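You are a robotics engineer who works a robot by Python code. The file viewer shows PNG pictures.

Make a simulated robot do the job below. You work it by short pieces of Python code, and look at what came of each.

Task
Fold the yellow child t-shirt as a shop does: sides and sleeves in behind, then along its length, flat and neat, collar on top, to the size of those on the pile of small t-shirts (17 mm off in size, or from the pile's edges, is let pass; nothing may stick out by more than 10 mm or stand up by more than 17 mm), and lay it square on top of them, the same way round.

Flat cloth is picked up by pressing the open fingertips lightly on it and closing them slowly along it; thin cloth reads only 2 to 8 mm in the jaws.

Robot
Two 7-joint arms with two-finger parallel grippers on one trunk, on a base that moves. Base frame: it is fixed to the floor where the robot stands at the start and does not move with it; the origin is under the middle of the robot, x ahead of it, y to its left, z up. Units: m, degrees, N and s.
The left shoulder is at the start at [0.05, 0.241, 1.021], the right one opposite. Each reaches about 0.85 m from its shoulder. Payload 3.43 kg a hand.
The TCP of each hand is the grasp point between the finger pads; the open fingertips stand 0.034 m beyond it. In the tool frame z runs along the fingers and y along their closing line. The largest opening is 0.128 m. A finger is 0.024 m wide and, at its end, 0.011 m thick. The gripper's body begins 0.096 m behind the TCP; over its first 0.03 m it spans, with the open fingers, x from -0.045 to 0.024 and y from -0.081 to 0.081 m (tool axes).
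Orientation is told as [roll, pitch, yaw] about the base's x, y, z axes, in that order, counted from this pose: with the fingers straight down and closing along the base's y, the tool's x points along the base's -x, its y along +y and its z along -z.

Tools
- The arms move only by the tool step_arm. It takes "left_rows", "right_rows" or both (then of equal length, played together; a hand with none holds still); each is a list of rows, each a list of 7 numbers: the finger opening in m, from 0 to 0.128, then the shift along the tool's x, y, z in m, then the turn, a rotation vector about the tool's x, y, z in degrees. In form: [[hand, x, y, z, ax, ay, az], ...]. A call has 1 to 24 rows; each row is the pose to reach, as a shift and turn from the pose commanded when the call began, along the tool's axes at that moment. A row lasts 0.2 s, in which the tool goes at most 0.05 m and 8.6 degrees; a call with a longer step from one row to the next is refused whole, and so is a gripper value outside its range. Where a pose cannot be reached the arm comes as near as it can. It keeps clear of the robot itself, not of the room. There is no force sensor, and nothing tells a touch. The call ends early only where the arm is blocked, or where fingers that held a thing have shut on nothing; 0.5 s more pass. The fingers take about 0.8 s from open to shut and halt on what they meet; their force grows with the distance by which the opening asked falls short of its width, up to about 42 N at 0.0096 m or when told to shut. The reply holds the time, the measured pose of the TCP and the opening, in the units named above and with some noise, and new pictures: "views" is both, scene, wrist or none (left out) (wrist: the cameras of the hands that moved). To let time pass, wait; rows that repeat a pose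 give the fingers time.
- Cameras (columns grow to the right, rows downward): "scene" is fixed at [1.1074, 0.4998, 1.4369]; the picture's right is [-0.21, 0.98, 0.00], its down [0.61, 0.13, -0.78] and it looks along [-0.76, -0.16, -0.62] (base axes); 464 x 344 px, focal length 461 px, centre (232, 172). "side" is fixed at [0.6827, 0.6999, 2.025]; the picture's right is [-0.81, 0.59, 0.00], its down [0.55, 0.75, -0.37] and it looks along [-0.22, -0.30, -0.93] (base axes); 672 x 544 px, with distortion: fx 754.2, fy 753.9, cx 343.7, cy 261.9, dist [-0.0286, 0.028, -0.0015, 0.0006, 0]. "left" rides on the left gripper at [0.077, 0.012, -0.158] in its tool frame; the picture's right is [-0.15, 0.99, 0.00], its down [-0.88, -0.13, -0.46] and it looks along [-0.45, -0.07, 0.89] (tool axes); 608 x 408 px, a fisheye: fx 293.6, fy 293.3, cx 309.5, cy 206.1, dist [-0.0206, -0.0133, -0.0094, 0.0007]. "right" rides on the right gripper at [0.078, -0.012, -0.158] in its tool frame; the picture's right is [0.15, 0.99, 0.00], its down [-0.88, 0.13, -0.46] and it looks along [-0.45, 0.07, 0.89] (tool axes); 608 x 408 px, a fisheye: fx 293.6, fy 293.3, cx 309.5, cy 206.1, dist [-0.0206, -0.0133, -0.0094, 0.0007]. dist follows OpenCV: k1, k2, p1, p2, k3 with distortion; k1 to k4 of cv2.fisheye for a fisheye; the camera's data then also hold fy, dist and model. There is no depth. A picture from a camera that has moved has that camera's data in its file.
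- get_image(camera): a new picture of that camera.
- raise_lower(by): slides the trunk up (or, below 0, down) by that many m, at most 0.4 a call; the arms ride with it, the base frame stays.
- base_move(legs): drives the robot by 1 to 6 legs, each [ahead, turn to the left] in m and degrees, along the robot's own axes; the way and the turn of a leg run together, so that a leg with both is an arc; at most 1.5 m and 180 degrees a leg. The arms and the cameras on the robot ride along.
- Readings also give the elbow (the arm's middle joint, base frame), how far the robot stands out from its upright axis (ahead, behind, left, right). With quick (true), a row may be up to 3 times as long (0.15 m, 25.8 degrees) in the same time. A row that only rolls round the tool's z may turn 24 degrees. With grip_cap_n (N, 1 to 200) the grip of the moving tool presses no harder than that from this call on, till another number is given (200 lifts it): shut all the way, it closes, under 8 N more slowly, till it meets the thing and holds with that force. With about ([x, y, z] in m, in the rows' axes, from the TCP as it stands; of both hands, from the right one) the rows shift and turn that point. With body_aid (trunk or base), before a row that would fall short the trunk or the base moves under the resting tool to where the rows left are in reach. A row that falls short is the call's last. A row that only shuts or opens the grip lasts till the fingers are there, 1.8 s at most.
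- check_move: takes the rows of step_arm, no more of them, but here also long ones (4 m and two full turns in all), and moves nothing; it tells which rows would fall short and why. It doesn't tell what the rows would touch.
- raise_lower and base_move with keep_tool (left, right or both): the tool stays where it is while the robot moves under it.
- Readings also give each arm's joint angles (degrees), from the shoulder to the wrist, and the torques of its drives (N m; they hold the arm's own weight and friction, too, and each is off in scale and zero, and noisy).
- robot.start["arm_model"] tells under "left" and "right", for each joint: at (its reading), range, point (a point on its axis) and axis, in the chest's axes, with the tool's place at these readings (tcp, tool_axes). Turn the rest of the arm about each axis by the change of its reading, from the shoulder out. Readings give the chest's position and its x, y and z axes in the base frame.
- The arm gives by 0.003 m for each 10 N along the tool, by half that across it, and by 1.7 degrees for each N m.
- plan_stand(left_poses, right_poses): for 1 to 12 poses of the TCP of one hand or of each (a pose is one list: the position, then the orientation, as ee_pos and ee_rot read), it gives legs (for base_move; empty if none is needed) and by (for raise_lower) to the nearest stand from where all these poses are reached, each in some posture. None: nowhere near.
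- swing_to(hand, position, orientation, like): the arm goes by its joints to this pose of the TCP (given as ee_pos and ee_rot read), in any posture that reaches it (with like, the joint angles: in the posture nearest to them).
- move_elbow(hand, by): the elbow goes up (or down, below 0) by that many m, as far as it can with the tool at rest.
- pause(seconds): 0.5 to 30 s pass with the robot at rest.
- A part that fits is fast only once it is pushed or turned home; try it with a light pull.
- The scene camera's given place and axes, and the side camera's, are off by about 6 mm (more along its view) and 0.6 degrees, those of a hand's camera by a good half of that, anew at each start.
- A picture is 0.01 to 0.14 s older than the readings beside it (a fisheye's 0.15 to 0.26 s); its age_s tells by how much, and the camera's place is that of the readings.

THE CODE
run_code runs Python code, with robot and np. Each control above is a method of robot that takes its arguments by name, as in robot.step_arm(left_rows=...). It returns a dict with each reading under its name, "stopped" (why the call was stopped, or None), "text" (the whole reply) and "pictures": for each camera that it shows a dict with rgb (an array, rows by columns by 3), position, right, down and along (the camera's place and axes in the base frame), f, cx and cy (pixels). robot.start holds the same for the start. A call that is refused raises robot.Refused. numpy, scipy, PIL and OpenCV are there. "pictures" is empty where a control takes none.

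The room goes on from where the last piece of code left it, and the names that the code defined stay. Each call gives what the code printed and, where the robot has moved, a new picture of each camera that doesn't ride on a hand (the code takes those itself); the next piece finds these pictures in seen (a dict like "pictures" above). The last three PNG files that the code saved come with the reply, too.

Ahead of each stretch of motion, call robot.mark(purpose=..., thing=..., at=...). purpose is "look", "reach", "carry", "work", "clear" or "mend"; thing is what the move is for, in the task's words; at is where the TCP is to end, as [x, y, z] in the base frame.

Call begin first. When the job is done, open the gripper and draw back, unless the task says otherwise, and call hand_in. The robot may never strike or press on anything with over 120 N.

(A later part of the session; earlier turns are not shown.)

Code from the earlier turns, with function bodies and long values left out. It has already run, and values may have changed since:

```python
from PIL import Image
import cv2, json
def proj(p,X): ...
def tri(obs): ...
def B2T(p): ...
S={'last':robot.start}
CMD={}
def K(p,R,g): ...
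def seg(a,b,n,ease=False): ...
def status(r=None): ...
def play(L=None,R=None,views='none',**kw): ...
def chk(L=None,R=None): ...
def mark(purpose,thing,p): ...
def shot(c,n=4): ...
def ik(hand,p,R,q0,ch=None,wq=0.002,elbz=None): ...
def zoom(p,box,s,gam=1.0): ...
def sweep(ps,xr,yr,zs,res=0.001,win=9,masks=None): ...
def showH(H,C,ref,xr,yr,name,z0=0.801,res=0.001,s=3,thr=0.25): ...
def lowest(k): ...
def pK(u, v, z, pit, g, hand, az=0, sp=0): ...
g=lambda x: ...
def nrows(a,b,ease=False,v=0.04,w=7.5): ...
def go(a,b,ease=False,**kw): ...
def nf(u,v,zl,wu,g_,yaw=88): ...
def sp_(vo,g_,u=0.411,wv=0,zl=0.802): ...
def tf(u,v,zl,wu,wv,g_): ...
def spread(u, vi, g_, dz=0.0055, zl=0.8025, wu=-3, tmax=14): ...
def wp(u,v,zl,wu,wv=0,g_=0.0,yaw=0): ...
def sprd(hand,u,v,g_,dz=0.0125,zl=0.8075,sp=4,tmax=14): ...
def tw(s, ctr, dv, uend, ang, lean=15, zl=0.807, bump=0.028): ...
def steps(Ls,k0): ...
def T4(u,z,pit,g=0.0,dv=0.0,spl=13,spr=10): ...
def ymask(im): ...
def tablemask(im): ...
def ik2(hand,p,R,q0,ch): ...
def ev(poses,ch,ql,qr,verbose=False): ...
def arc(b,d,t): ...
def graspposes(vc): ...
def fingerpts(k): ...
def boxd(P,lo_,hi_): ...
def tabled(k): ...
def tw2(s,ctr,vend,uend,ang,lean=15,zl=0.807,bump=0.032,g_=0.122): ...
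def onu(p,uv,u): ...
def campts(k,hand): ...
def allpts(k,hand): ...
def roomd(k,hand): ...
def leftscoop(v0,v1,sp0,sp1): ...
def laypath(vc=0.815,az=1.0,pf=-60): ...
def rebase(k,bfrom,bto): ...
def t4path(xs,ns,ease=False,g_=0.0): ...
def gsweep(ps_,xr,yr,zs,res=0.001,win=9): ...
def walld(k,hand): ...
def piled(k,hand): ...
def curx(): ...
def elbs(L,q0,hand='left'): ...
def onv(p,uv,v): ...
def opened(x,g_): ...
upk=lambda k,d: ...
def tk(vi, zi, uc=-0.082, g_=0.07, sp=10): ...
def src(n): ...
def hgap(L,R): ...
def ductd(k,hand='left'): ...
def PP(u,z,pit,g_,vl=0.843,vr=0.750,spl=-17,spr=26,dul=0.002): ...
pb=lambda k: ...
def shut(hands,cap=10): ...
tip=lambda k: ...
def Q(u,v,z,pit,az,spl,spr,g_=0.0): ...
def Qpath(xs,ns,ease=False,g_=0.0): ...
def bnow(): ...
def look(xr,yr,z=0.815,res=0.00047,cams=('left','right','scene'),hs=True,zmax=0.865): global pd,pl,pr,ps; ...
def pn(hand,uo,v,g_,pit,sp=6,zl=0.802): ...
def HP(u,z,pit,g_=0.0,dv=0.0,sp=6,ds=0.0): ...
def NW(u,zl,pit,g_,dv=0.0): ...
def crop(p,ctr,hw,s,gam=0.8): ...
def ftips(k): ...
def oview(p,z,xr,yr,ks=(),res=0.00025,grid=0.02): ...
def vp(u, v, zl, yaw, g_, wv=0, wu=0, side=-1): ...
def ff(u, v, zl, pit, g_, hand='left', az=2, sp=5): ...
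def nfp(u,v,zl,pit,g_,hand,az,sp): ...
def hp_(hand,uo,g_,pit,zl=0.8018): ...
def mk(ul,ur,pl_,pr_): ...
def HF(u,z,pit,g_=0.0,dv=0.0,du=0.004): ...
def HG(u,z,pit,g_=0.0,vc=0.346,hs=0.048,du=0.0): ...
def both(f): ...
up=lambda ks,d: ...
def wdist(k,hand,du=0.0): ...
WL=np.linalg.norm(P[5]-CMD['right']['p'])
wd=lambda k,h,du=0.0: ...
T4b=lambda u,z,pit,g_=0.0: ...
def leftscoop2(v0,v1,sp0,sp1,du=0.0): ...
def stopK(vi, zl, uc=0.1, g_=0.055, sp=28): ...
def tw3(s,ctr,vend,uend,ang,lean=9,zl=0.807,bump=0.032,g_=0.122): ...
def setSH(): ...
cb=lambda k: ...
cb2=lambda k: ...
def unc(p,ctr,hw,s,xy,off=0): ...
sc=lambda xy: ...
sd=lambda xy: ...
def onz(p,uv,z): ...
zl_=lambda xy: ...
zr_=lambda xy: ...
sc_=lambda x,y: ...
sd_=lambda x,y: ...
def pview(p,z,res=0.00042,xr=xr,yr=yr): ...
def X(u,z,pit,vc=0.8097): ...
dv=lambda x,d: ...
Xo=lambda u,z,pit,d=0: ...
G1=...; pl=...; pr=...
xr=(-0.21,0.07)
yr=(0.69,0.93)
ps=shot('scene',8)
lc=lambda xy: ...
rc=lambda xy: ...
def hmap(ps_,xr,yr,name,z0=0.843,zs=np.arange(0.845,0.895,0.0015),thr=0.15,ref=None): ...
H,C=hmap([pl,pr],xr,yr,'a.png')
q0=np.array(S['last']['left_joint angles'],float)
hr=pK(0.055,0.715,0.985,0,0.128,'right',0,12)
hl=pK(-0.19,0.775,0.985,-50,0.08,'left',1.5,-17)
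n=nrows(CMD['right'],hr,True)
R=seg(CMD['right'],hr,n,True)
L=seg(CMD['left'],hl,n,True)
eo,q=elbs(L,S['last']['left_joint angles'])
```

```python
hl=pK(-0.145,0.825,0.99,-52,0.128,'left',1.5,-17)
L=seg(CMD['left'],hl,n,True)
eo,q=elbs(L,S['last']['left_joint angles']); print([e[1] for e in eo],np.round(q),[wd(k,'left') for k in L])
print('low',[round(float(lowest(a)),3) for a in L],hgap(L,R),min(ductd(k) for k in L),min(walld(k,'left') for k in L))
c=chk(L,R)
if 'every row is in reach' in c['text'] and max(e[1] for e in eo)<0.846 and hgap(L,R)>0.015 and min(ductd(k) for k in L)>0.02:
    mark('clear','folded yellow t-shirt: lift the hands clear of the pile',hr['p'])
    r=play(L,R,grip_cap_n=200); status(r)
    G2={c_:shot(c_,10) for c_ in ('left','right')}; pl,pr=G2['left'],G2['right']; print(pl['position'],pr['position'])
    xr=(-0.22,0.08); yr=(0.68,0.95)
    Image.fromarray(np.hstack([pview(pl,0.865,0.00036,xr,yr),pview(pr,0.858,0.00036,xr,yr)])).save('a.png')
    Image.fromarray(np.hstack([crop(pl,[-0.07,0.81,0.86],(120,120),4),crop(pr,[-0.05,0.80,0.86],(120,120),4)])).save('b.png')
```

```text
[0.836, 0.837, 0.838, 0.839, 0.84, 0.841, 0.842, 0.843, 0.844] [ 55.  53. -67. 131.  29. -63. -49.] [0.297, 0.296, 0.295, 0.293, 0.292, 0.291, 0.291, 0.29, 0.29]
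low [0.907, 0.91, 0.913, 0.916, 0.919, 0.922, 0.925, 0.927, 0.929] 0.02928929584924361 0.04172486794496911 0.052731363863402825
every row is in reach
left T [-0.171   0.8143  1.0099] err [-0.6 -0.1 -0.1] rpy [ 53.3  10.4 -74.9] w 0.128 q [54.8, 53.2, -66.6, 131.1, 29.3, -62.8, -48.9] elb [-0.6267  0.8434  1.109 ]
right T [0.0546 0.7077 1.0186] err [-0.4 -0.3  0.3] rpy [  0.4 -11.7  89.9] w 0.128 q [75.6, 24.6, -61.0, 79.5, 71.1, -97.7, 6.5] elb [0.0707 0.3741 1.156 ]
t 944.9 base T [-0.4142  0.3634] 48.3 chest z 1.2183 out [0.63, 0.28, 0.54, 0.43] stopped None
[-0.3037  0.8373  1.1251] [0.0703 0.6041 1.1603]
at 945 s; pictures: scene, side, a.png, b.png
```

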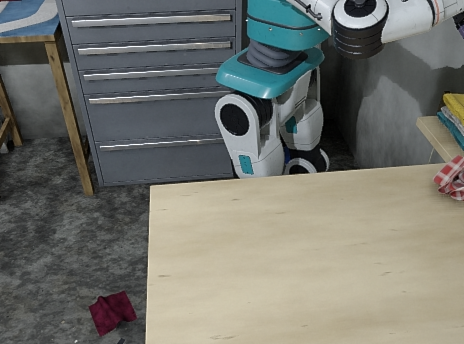

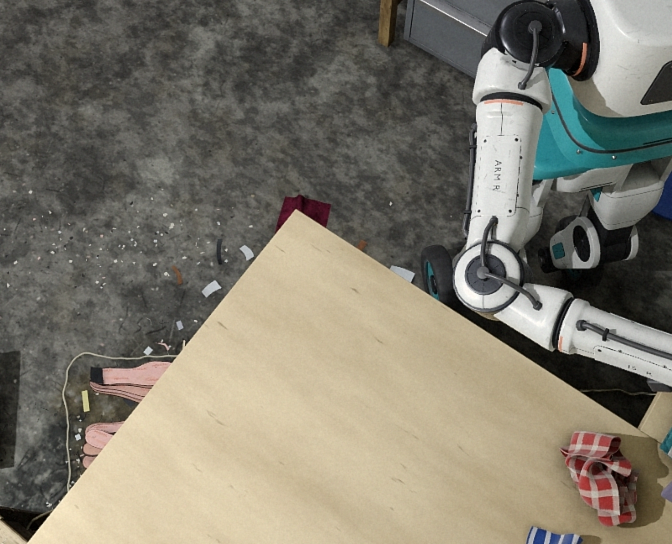

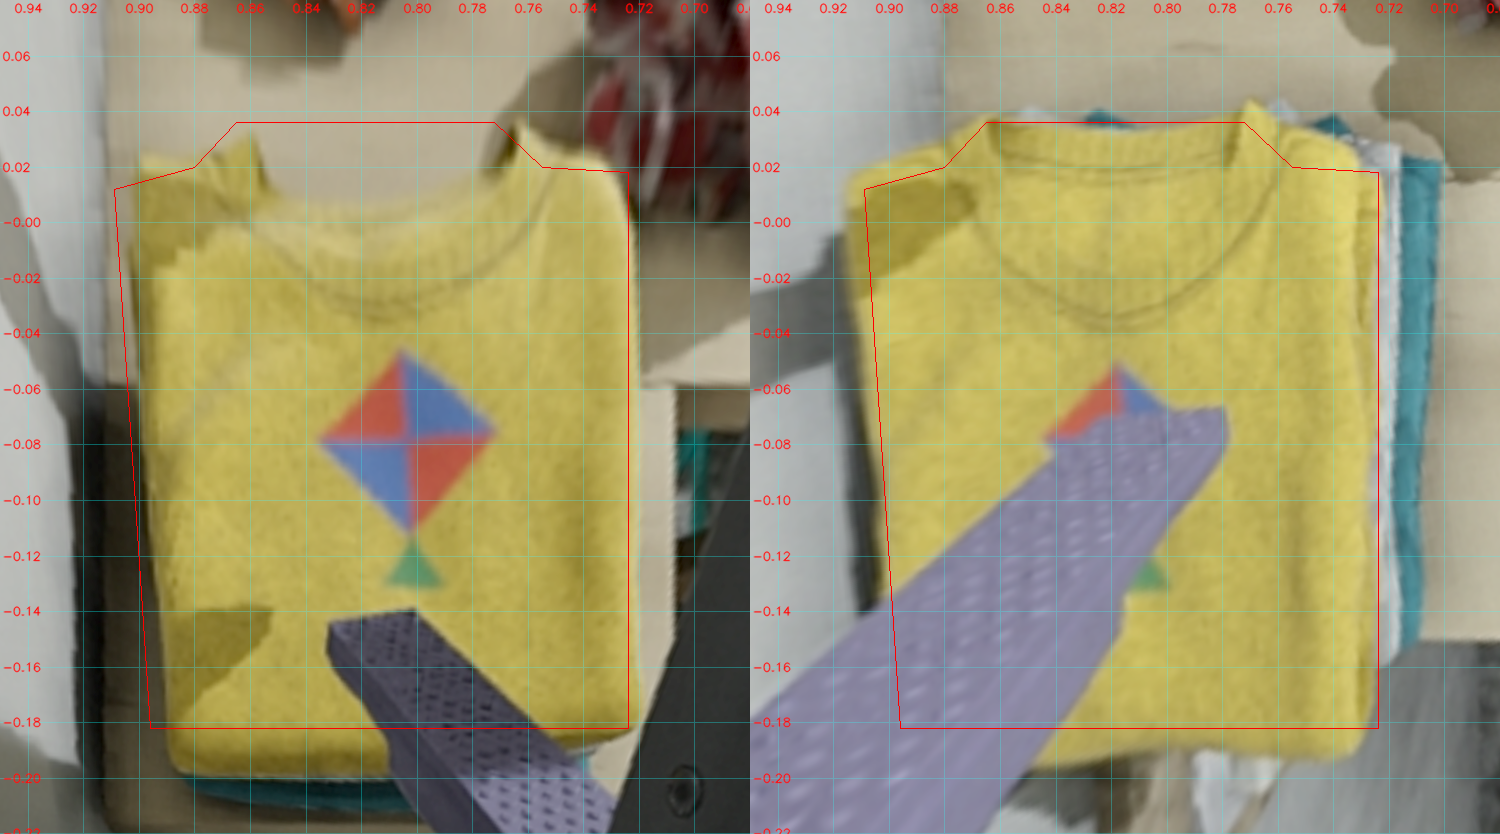

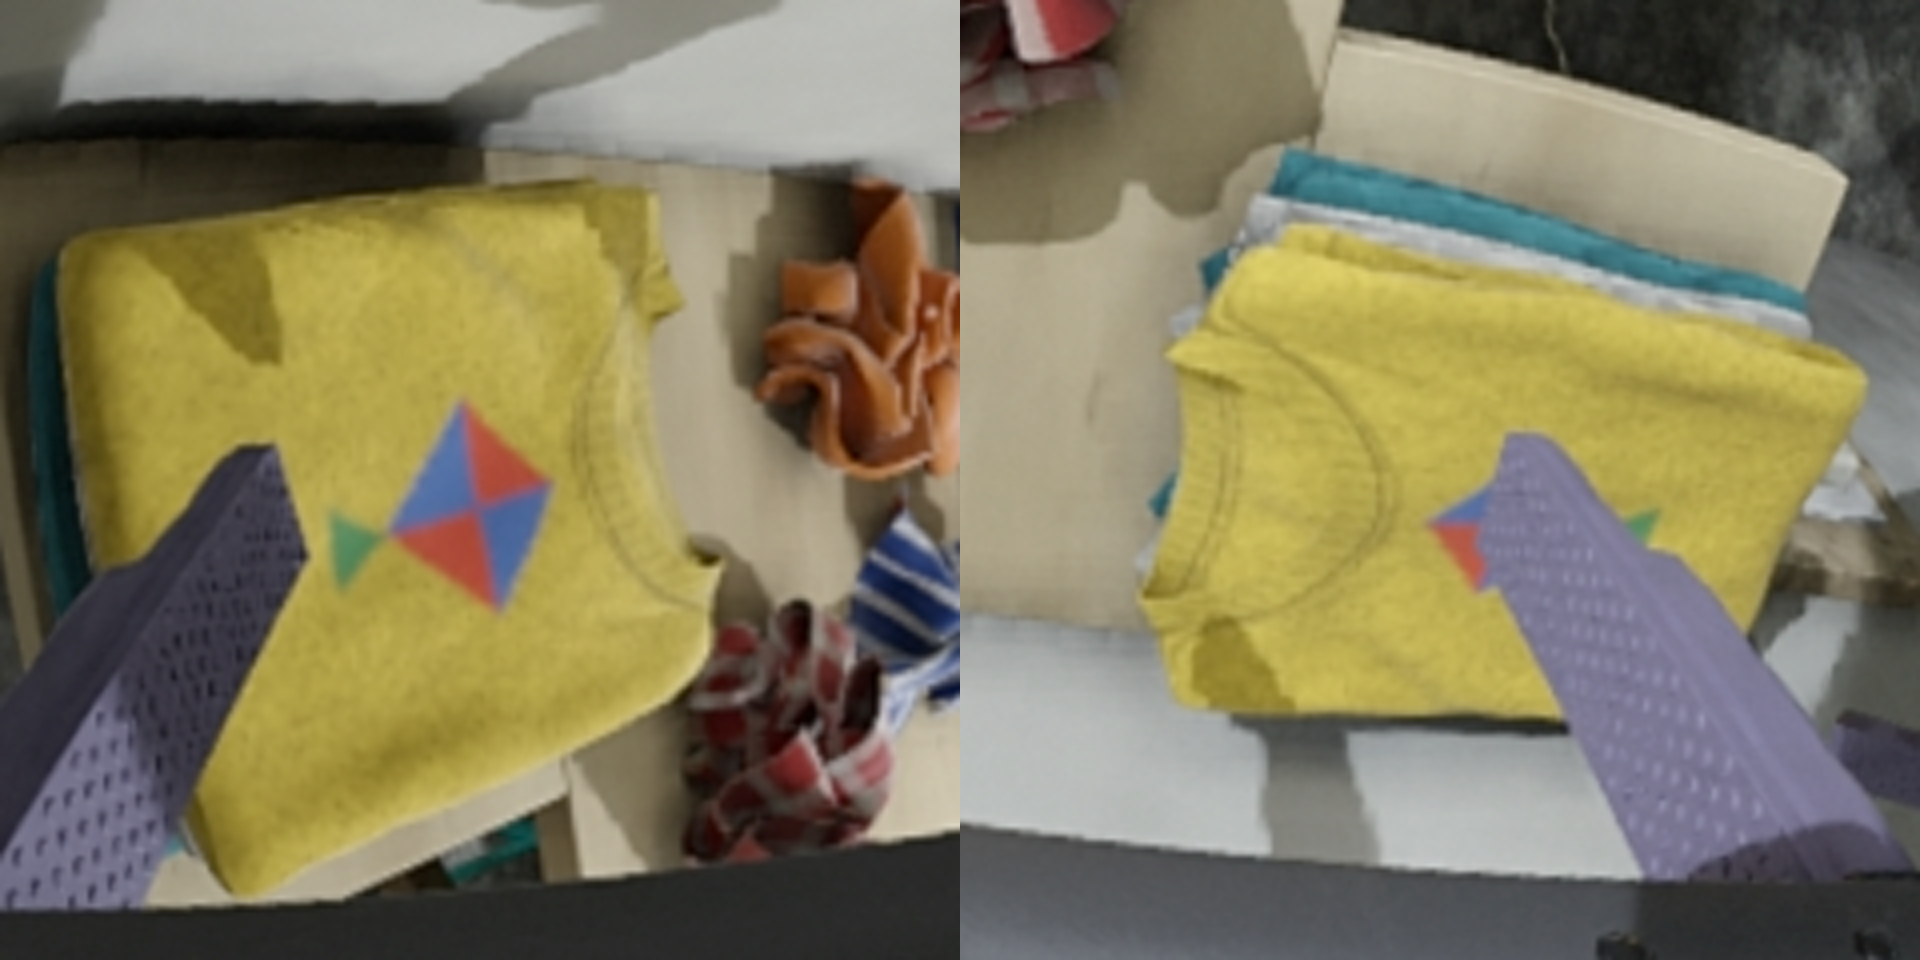

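```python
xr=(-0.21,0.07); yr=(0.69,0.93)
V=[G2['right'],G2['left'],G1['left'],G1['right']]
H,C=sweep(V,xr,yr,np.arange(0.845,0.895,0.001),win=11); showH(H,C,G2['right'],xr,yr,'a.png',z0=0.843,thr=0.15,s=3)
uu=xr[1]-np.arange(H.shape[0])[:,None]*0.001; vv=yr[1]-np.arange(H.shape[1])[None]*0.001
m=(C>0.3)&(uu>-0.175)&(uu<0.012)&(vv>0.735)&(vv<0.885)
print('height over pile mm: median, 95%, 99.5%',np.round((np.percentile(H[m],[50,95,99.5])-0.843)*1000,1),m.sum())
l2=lambda xy:(G2['left'],unc(G2['left'],[-0.07,0.81,0.86],(120,120),4,xy)); r2=lambda xy:(G2['right'],unc(G2['right'],[-0.05,0.80,0.86],(120,120),4,xy,960))
l1=lambda xy:(G1['left'],np.array([180+(xy[0]+0.5)/4-0.5,90+(xy[1]+0.5)/4-0.5])); r1=lambda xy:(G1['right'],np.array([250+(xy[0]-880+0.5)/4-0.5,(xy[1]+0.5)/4-0.5]))
for n_,obs in [('L collar tip',[l2((683,305)),r2((1141,600)),l1((723,217)),r1((953,373))]),('R collar tip',[l2((722,566)),r2((1168,352)),l1((757,487)),r1((957,150))]),('L shoulder',[l2((657,190)),r2((1178,706)),l1((700,100)),r1((957,490))]),('R shoulder',[r2((1250,252)),r1((1005,68))]),('R hem',[r2((1288,226)),r1((1055,58))]),('R fold',[l2((240,895)),r2((1865,378)),r1((1530,505))])]:
    X_,e=tri(obs); print(n_,np.round(X_,4),np.round(np.abs(e).max(),1))
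print('L fold',onz(*l2((66,247)),0.855),onz(*l1((124,140)),0.855),'L hem',onz(*l2((597,180)),0.85),onz(*l1((640,88)),0.85))
print('fold end mid',onz(*l2((85,480)),0.852),onz(*r2((1775,550)),0.865))
```

```text
height over pile mm: median, 95%, 99.5% [45. 52. 52.] 15521
L collar tip [0.0374 0.86   0.863 ] 1.6
R collar tip [0.0408 0.7637 0.8645] 3.0
L shoulder [0.0185 0.9002 0.8716] 1.0
R shoulder [0.0262 0.7323 0.8598] 0.5
R hem [0.0157 0.7262 0.8506] 0.6
R fold [-0.1782  0.7239  0.8703] 4.6
L fold [-0.1917  0.8884  0.855 ] [-0.1866  0.8899  0.855 ] L hem [0.0101 0.9073 0.85  ] [0.017  0.9082 0.85  ]
fold end mid [-0.193   0.8312  0.852 ] [-0.182   0.8033  0.865 ]
at 945 s; pictures: a.png
```

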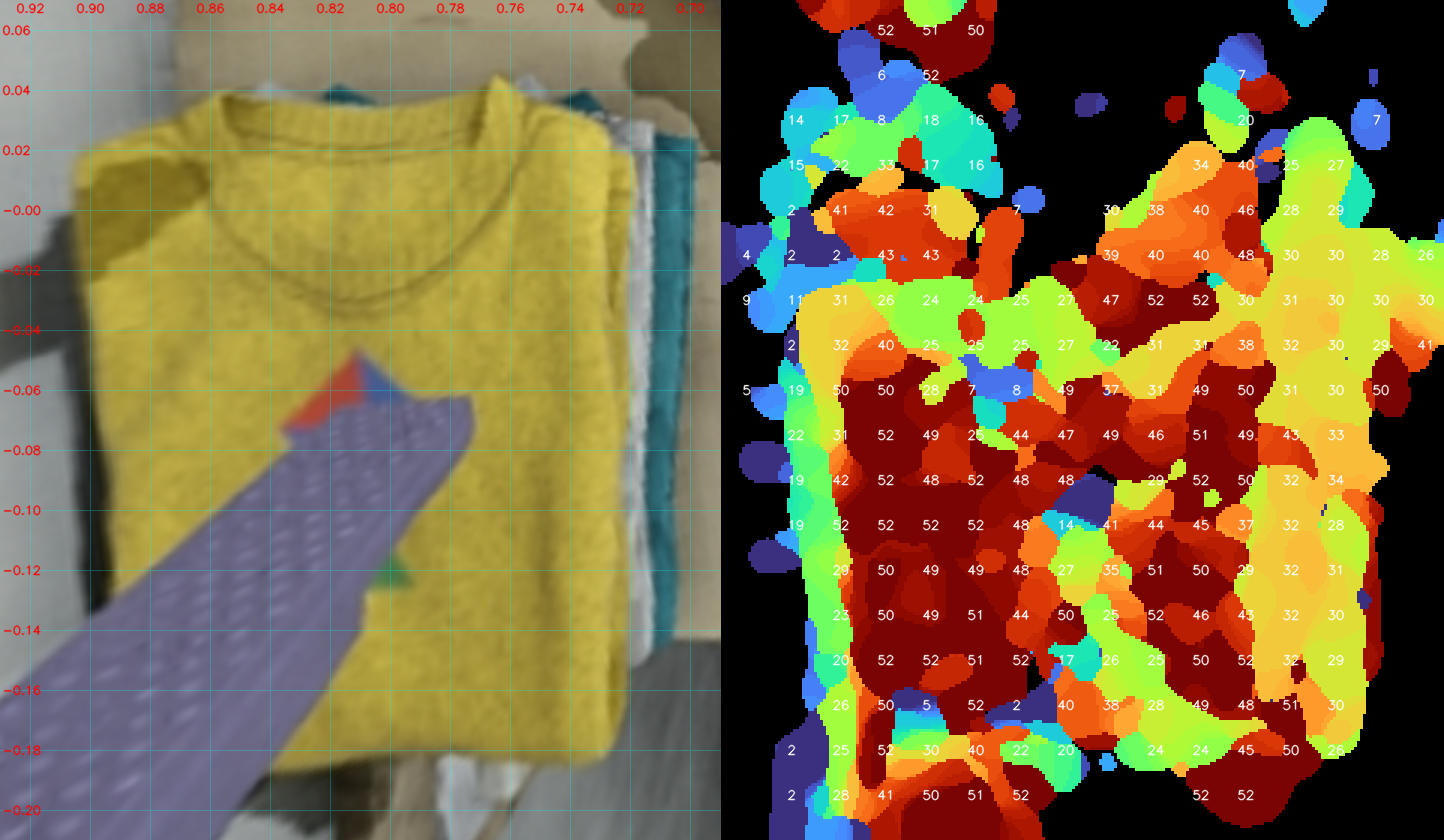

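```python
for n_,obs in [('kite top',[l2((553,485)),r2((1425,524)),l1((610,405)),r1((1087,411))]),('kite L',[l2((463,400)),r2((1478,592)),l1((526,317)),r1((1140,538))]),('kite R',[l2((502,614)),l1((563,542)),r1((1163,380))]),('tail R',[l2((342,594)),r2((1660,508)),l1((408,523)),r1((1286,558))])]:
    X_,e=tri(obs); print(n_,np.round(X_,4),np.round(np.abs(e).max(),1))
ims=[]
for nm,pair in [('G1 L+R',[G1['left'],G1['right']]),('G2R+G1R',[G2['right'],G1['right']]),('G2L+G1R',[G2['left'],G1['right']]),('G2L+G1L',[G2['left'],G1['left']])]:
    H,C=sweep(pair,xr,yr,np.arange(0.845,0.90,0.001),win=13); m=(C>0.3)&(uu>-0.175)&(uu<0.012)&(vv>0.735)&(vv<0.885)
    print(nm,round(float(np.linalg.norm(pair[0]['position']-pair[1]['position'])),3),m.sum(),np.round((np.percentile(H[m],[5,50,95,99])-0.843)*1000,1) if m.sum() else None)
    showH(H,C,pair[0],xr,yr,'t.png',z0=0.843,thr=0.25,s=3); im=np.array(Image.open('t.png')); ims.append(im[:,im.shape[1]//2:])
Image.fromarray(np.hstack(ims[:2])).save('a.png'); Image.fromarray(np.hstack(ims[2:])).save('b.png')
Image.fromarray(np.hstack([crop(shot('side',6),[0.2,0.7,0.82],(130,130),3),crop(shot('scene',6),[0.1,0.66,0.82],(65,65),6)])).save('c.png')
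```

```text
kite top [-0.047   0.807   0.8702] 2.1
kite L [-0.0753  0.8363  0.8662] 2.3
kite R [-0.0776  0.7717  0.8721] 2.0
tail R [-0.1277  0.7905  0.8671] 2.8
G1 L+R 0.28 15457 [21. 28. 32. 33.]
G2R+G1R 0.335 16218 [24. 26. 32. 39.]
G2L+G1R 0.278 4661 [20. 30. 39. 55.]
G2L+G1L 0.04 23738 [34. 48. 54. 57.]
at 945 s; pictures: a.png, b.png, c.png
```

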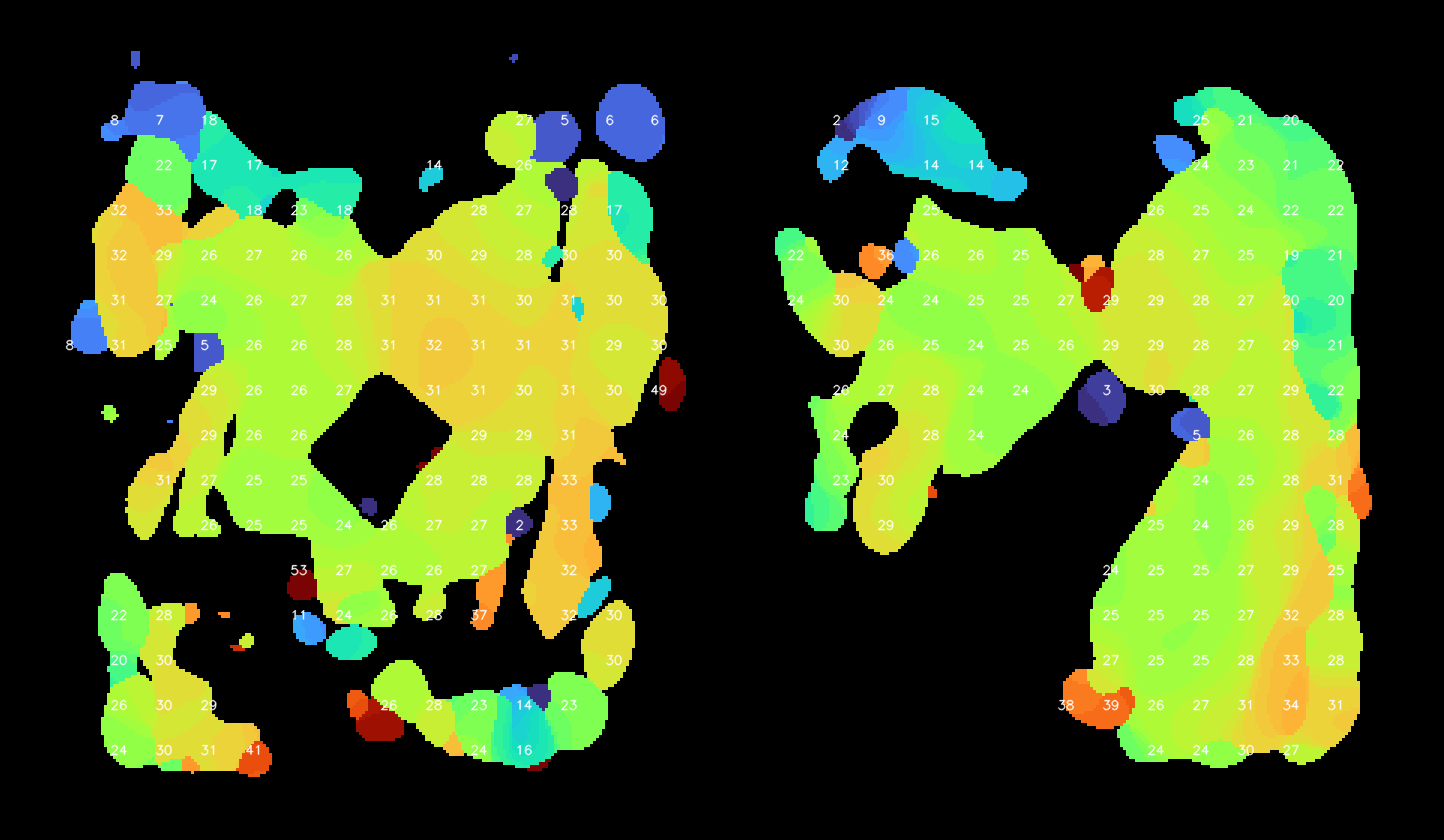

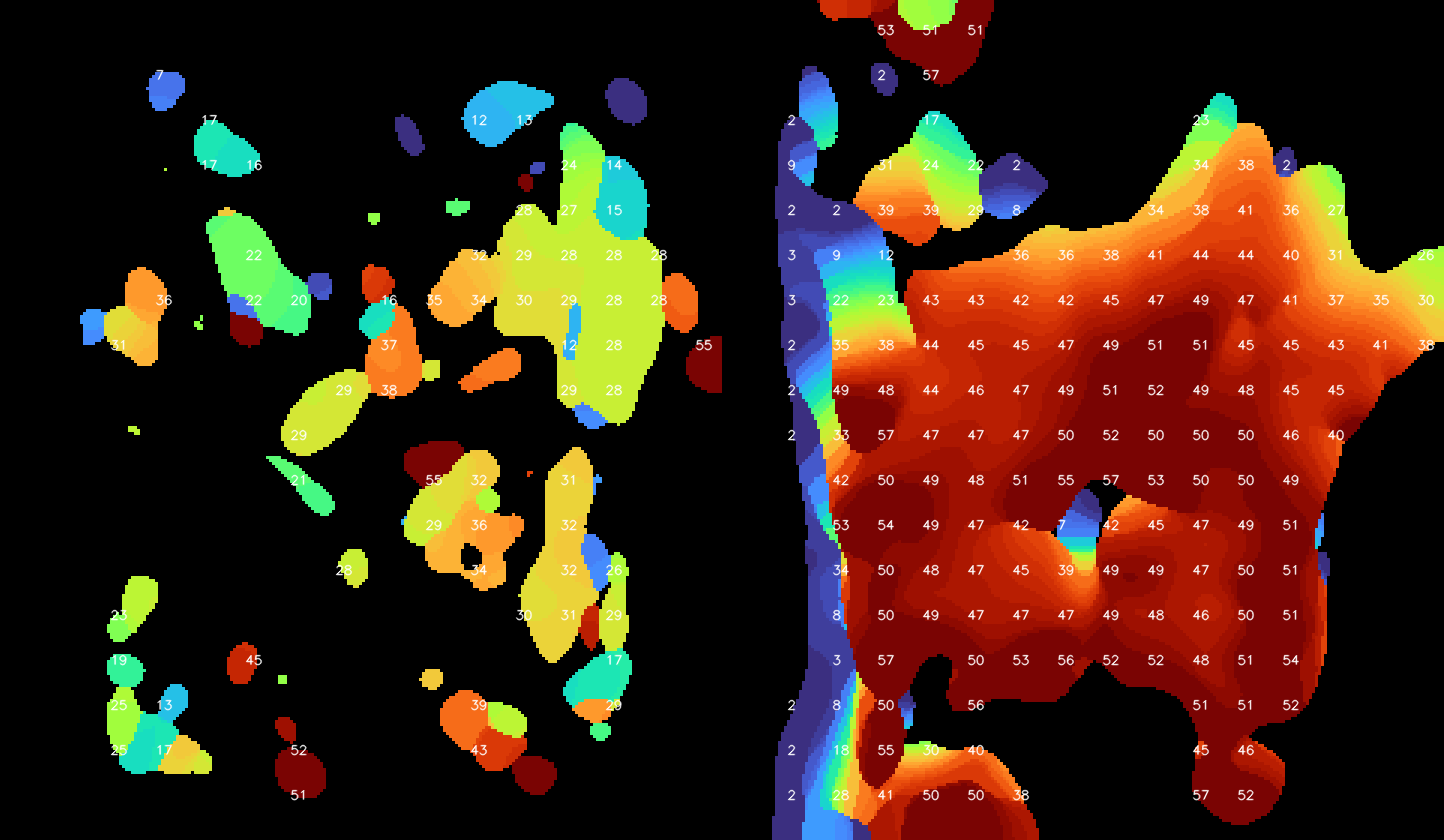

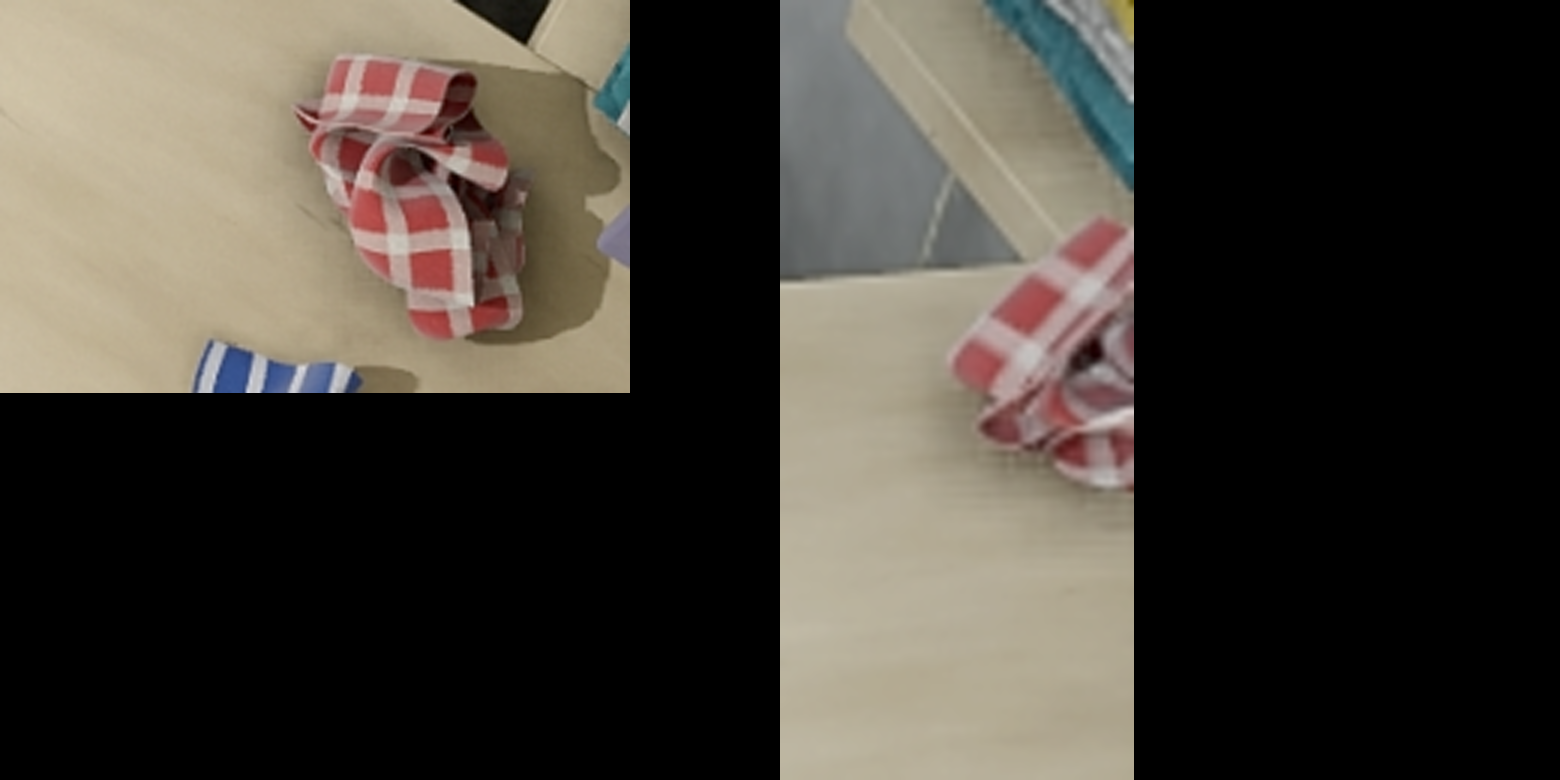

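```python
pd=shot('side'); ps=shot('scene')
print('fan foot',onz(pd,(654,176),0.04),'in scene',proj(ps,[onz(pd,(654,176),0.04)]))
f=onz(pd,(654,176),0.04); print([ (z_,proj(ps,[[f[0],f[1],z_]])[0].round().tolist()) for z_ in (0.5,0.7,0.8,0.9,1.0)])
b0=bnow(); b1=arc(b0,-0.12,0); print(b0,b1, rebase(K(B2T(S['last']['left_elbow']),np.eye(3),0),b0,b1)['p'])
# arms only: the left hand tips up about its wrist, the right goes back to the side
kl=CMD['left']; w_=kl['p']-kl['R'][:,2]*WL
k_=pK(0,0,0,-86,0.128,'left',0,6); hl=K(w_+[0.005,-0.02,0.0]+k_['R'][:,2]*WL,k_['R'],0.128)
hr=pK(0.02,0.45,1.06,-12,0.128,'right',0,12)
n=max(nrows(kl,hl,True),nrows(CMD['right'],hr,True)); L=seg(kl,hl,n,True); R=seg(CMD['right'],hr,n,True)
eo,q=elbs(L,S['last']['left_joint angles']); print(n,np.round(tip(hl),3),[e[1] for e in eo],np.round(q),[wd(k,'left') for k in L],[wd(k,'right') for k in R])
print('to shirt',[round(float(min(boxd(allpts(a,'left'),(-0.19,0.72,0.84),(0.04,0.91,0.88)),boxd(allpts(b_,'right'),(-0.19,0.72,0.84),(0.04,0.91,0.88)))),3) for a,b_ in zip(L,R)],hgap(L,R),min(ductd(k) for k in L),min(walld(k,'left') for k in L))
c=chk(L,R)
```

```text
fan foot [-0.9629  0.544   0.04  ] in scene [[285.7903 169.2325]]
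[(0.5, [293.0, 85.0]), (0.7, [297.0, 40.0]), (0.8, [300.0, 15.0]), (0.9, [302.0, -12.0]), (1.0, [305.0, -40.0])]
(np.float64(-0.4141630031073675), np.float64(0.36336814232550263), np.float64(48.3)) (np.float64(-0.4939906456658908), np.float64(0.27377156045125567), np.float64(48.3)) [-0.7065  0.7538  1.109 ]
9 [-0.073  0.693  1.13 ] [0.843, 0.842, 0.841, 0.84, 0.838, 0.836, 0.834, 0.832, 0.831] [ 47.  48. -59. 133.  21. -28. -45.] [0.286, 0.281, 0.277, 0.274, 0.273, 0.273, 0.276, 0.279, 0.282] [0.474, 0.448, 0.416, 0.381, 0.346, 0.313, 0.284, 0.263, 0.248]
to shirt [0.057, 0.068, 0.083, 0.1, 0.118, 0.136, 0.152, 0.165, 0.173] 0.12593395897584375 0.053324608138037966 0.06532460813803798
every row is in reach
at 945 s; pictures: scene, side
```

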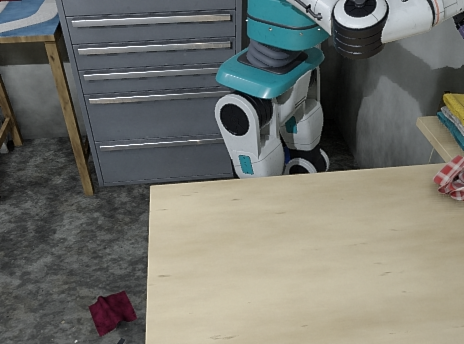

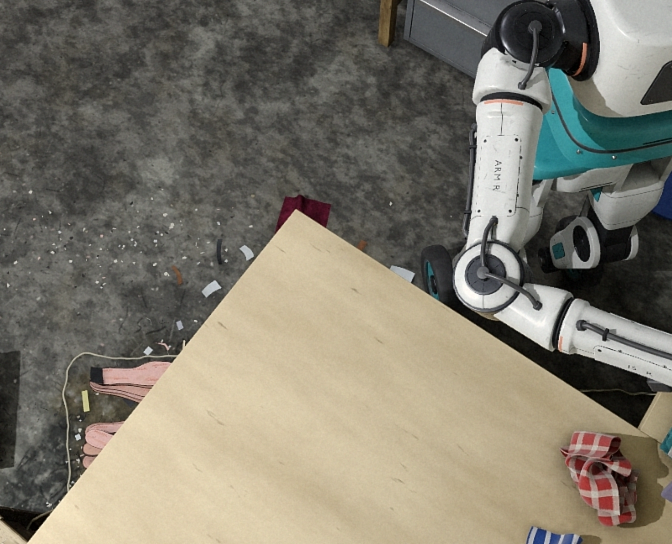

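```python
hr=pK(0.05,0.49,1.03,-10,0.128,'right',0,12)
n=max(nrows(kl,hl,True),nrows(CMD['right'],hr,True)); L=seg(kl,hl,n,True); R=seg(CMD['right'],hr,n,True)
print(hgap(L,R),wd(hr,'right'))
c=chk(L,R)
if 'every row is in reach' in c['text'] and hgap(L,R)>0.03:
    mark('clear','folded yellow t-shirt: draw the hands back from the pile',hl['p'])
    r=play(L,R,grip_cap_n=200); status(r)
pr=shot('right',8); pl=shot('left',8)
Image.fromarray(np.hstack([g(cv2.resize(pl['rgb'],None,fx=1.55,fy=1.55,interpolation=cv2.INTER_CUBIC)),g(cv2.resize(pr['rgb'],None,fx=1.55,fy=1.55,interpolation=cv2.INTER_CUBIC))])).save('a.png')
Image.fromarray(crop(pr,[-0.07,0.80,0.85],(90,70),6)).save('b.png')
```

```text
0.12386537701077954 0.292
every row is in reach
left T [-0.1076  0.6958  1.1323] err [-0.4 -0.3 -0.2] rpy [ 86.   -0.4 -96. ] w 0.128 q [46.8, 47.6, -59.1, 132.8, 20.3, -27.8, -45.0] elb [-0.6119  0.831   1.075 ]
right T [0.042  0.4824 1.0627] err [-2.2 -0.5 -0.1] rpy [-10.4 -12.   91.8] w 0.128 q [73.2, 64.1, -55.1, 131.0, 83.0, -102.1, 19.6] elb [0.0991 0.1681 1.187 ]
t 946.9 base T [-0.4142  0.3634] 48.3 chest z 1.2193 out [0.49, 0.28, 0.53, 0.58] stopped None
at 947 s; pictures: scene, side, a.png, b.png
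```

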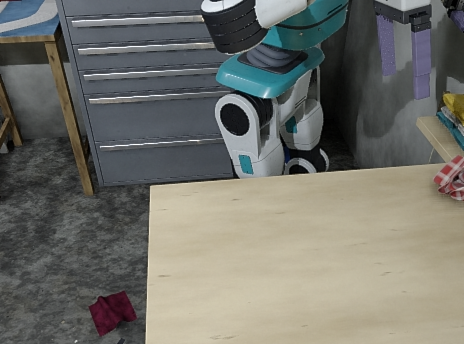

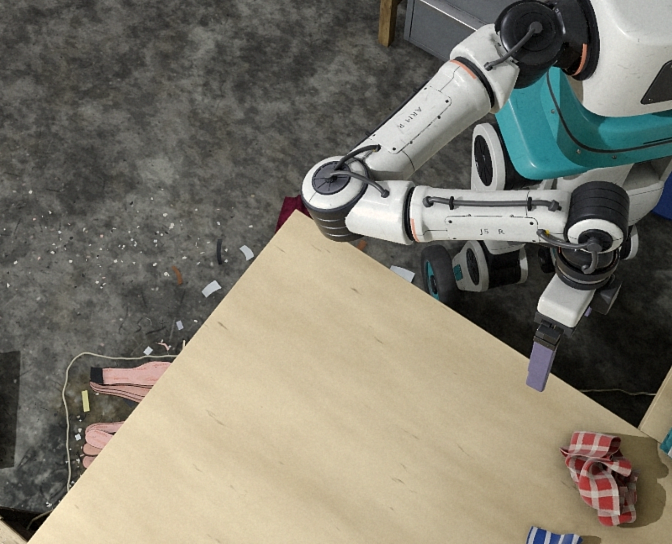

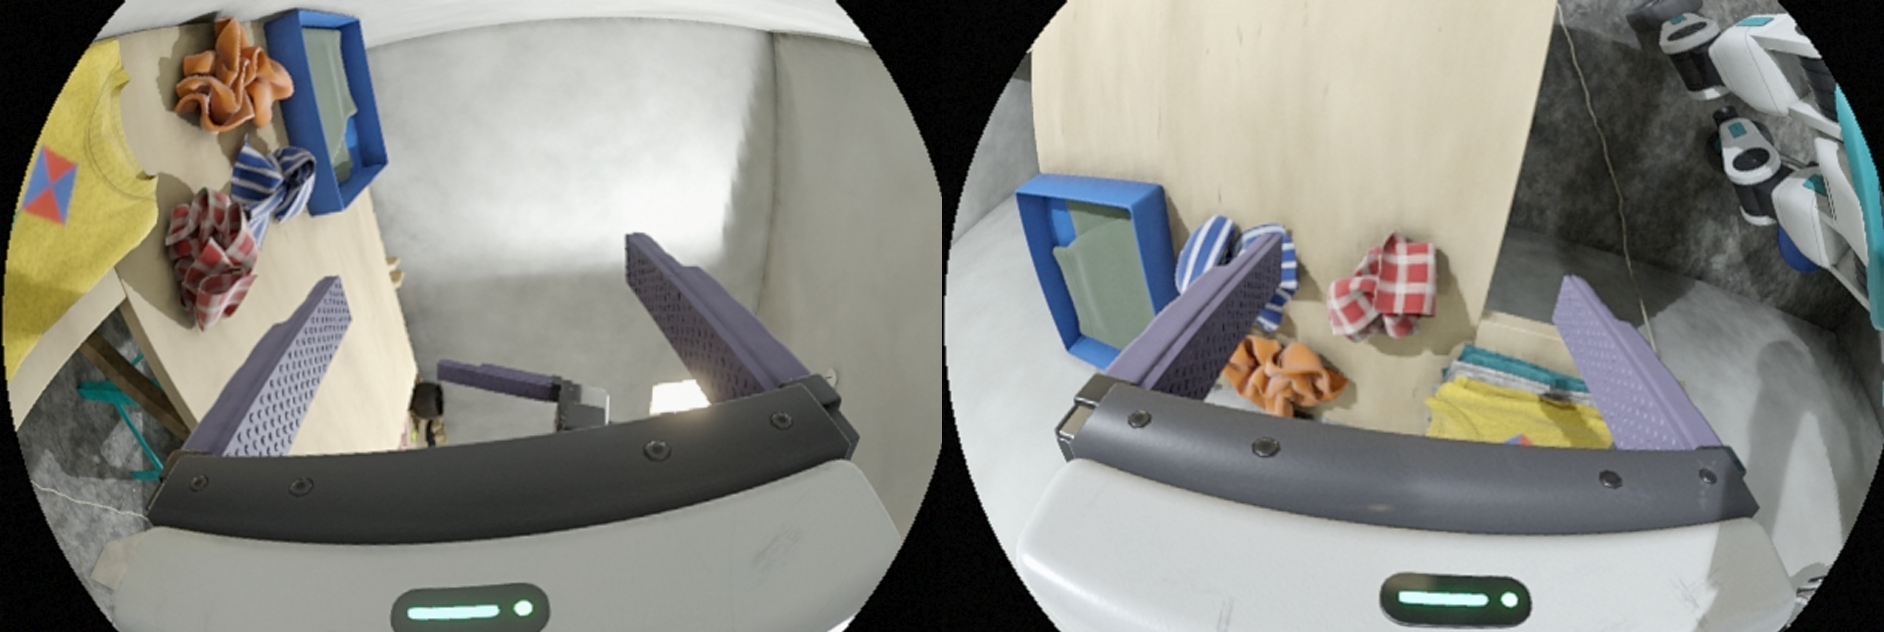

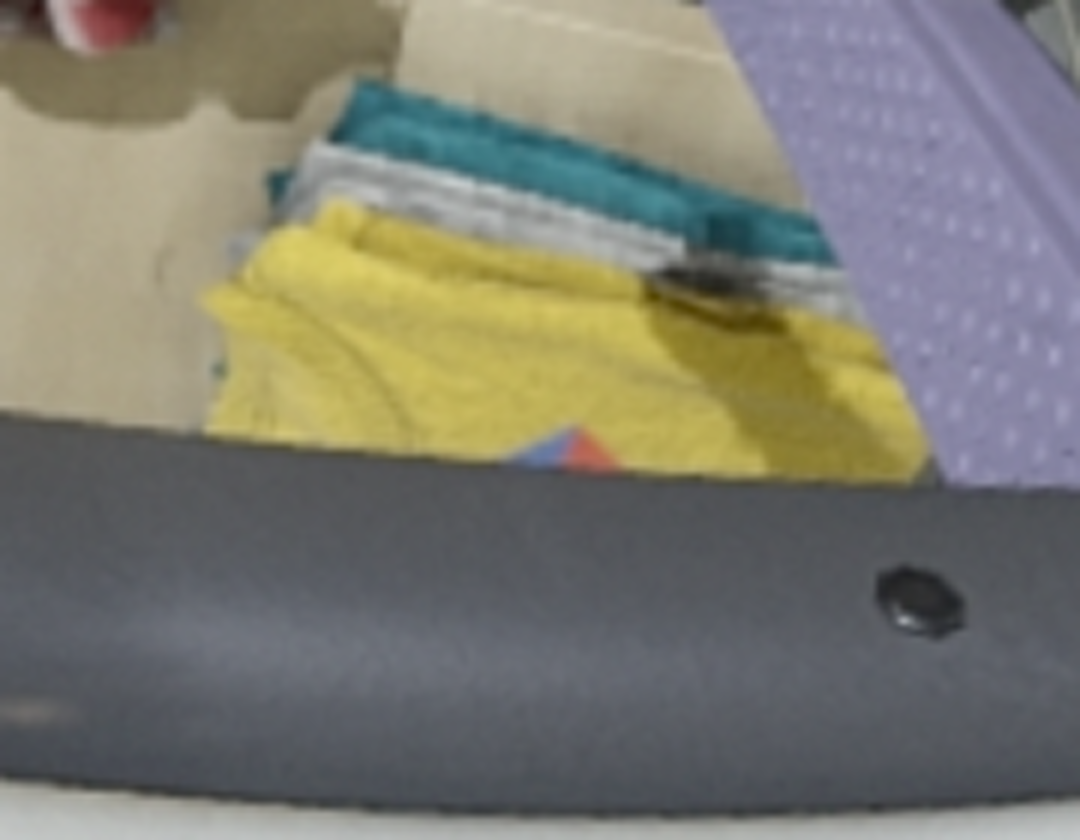

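Request:
hand_in()

```text
Handed in.
```

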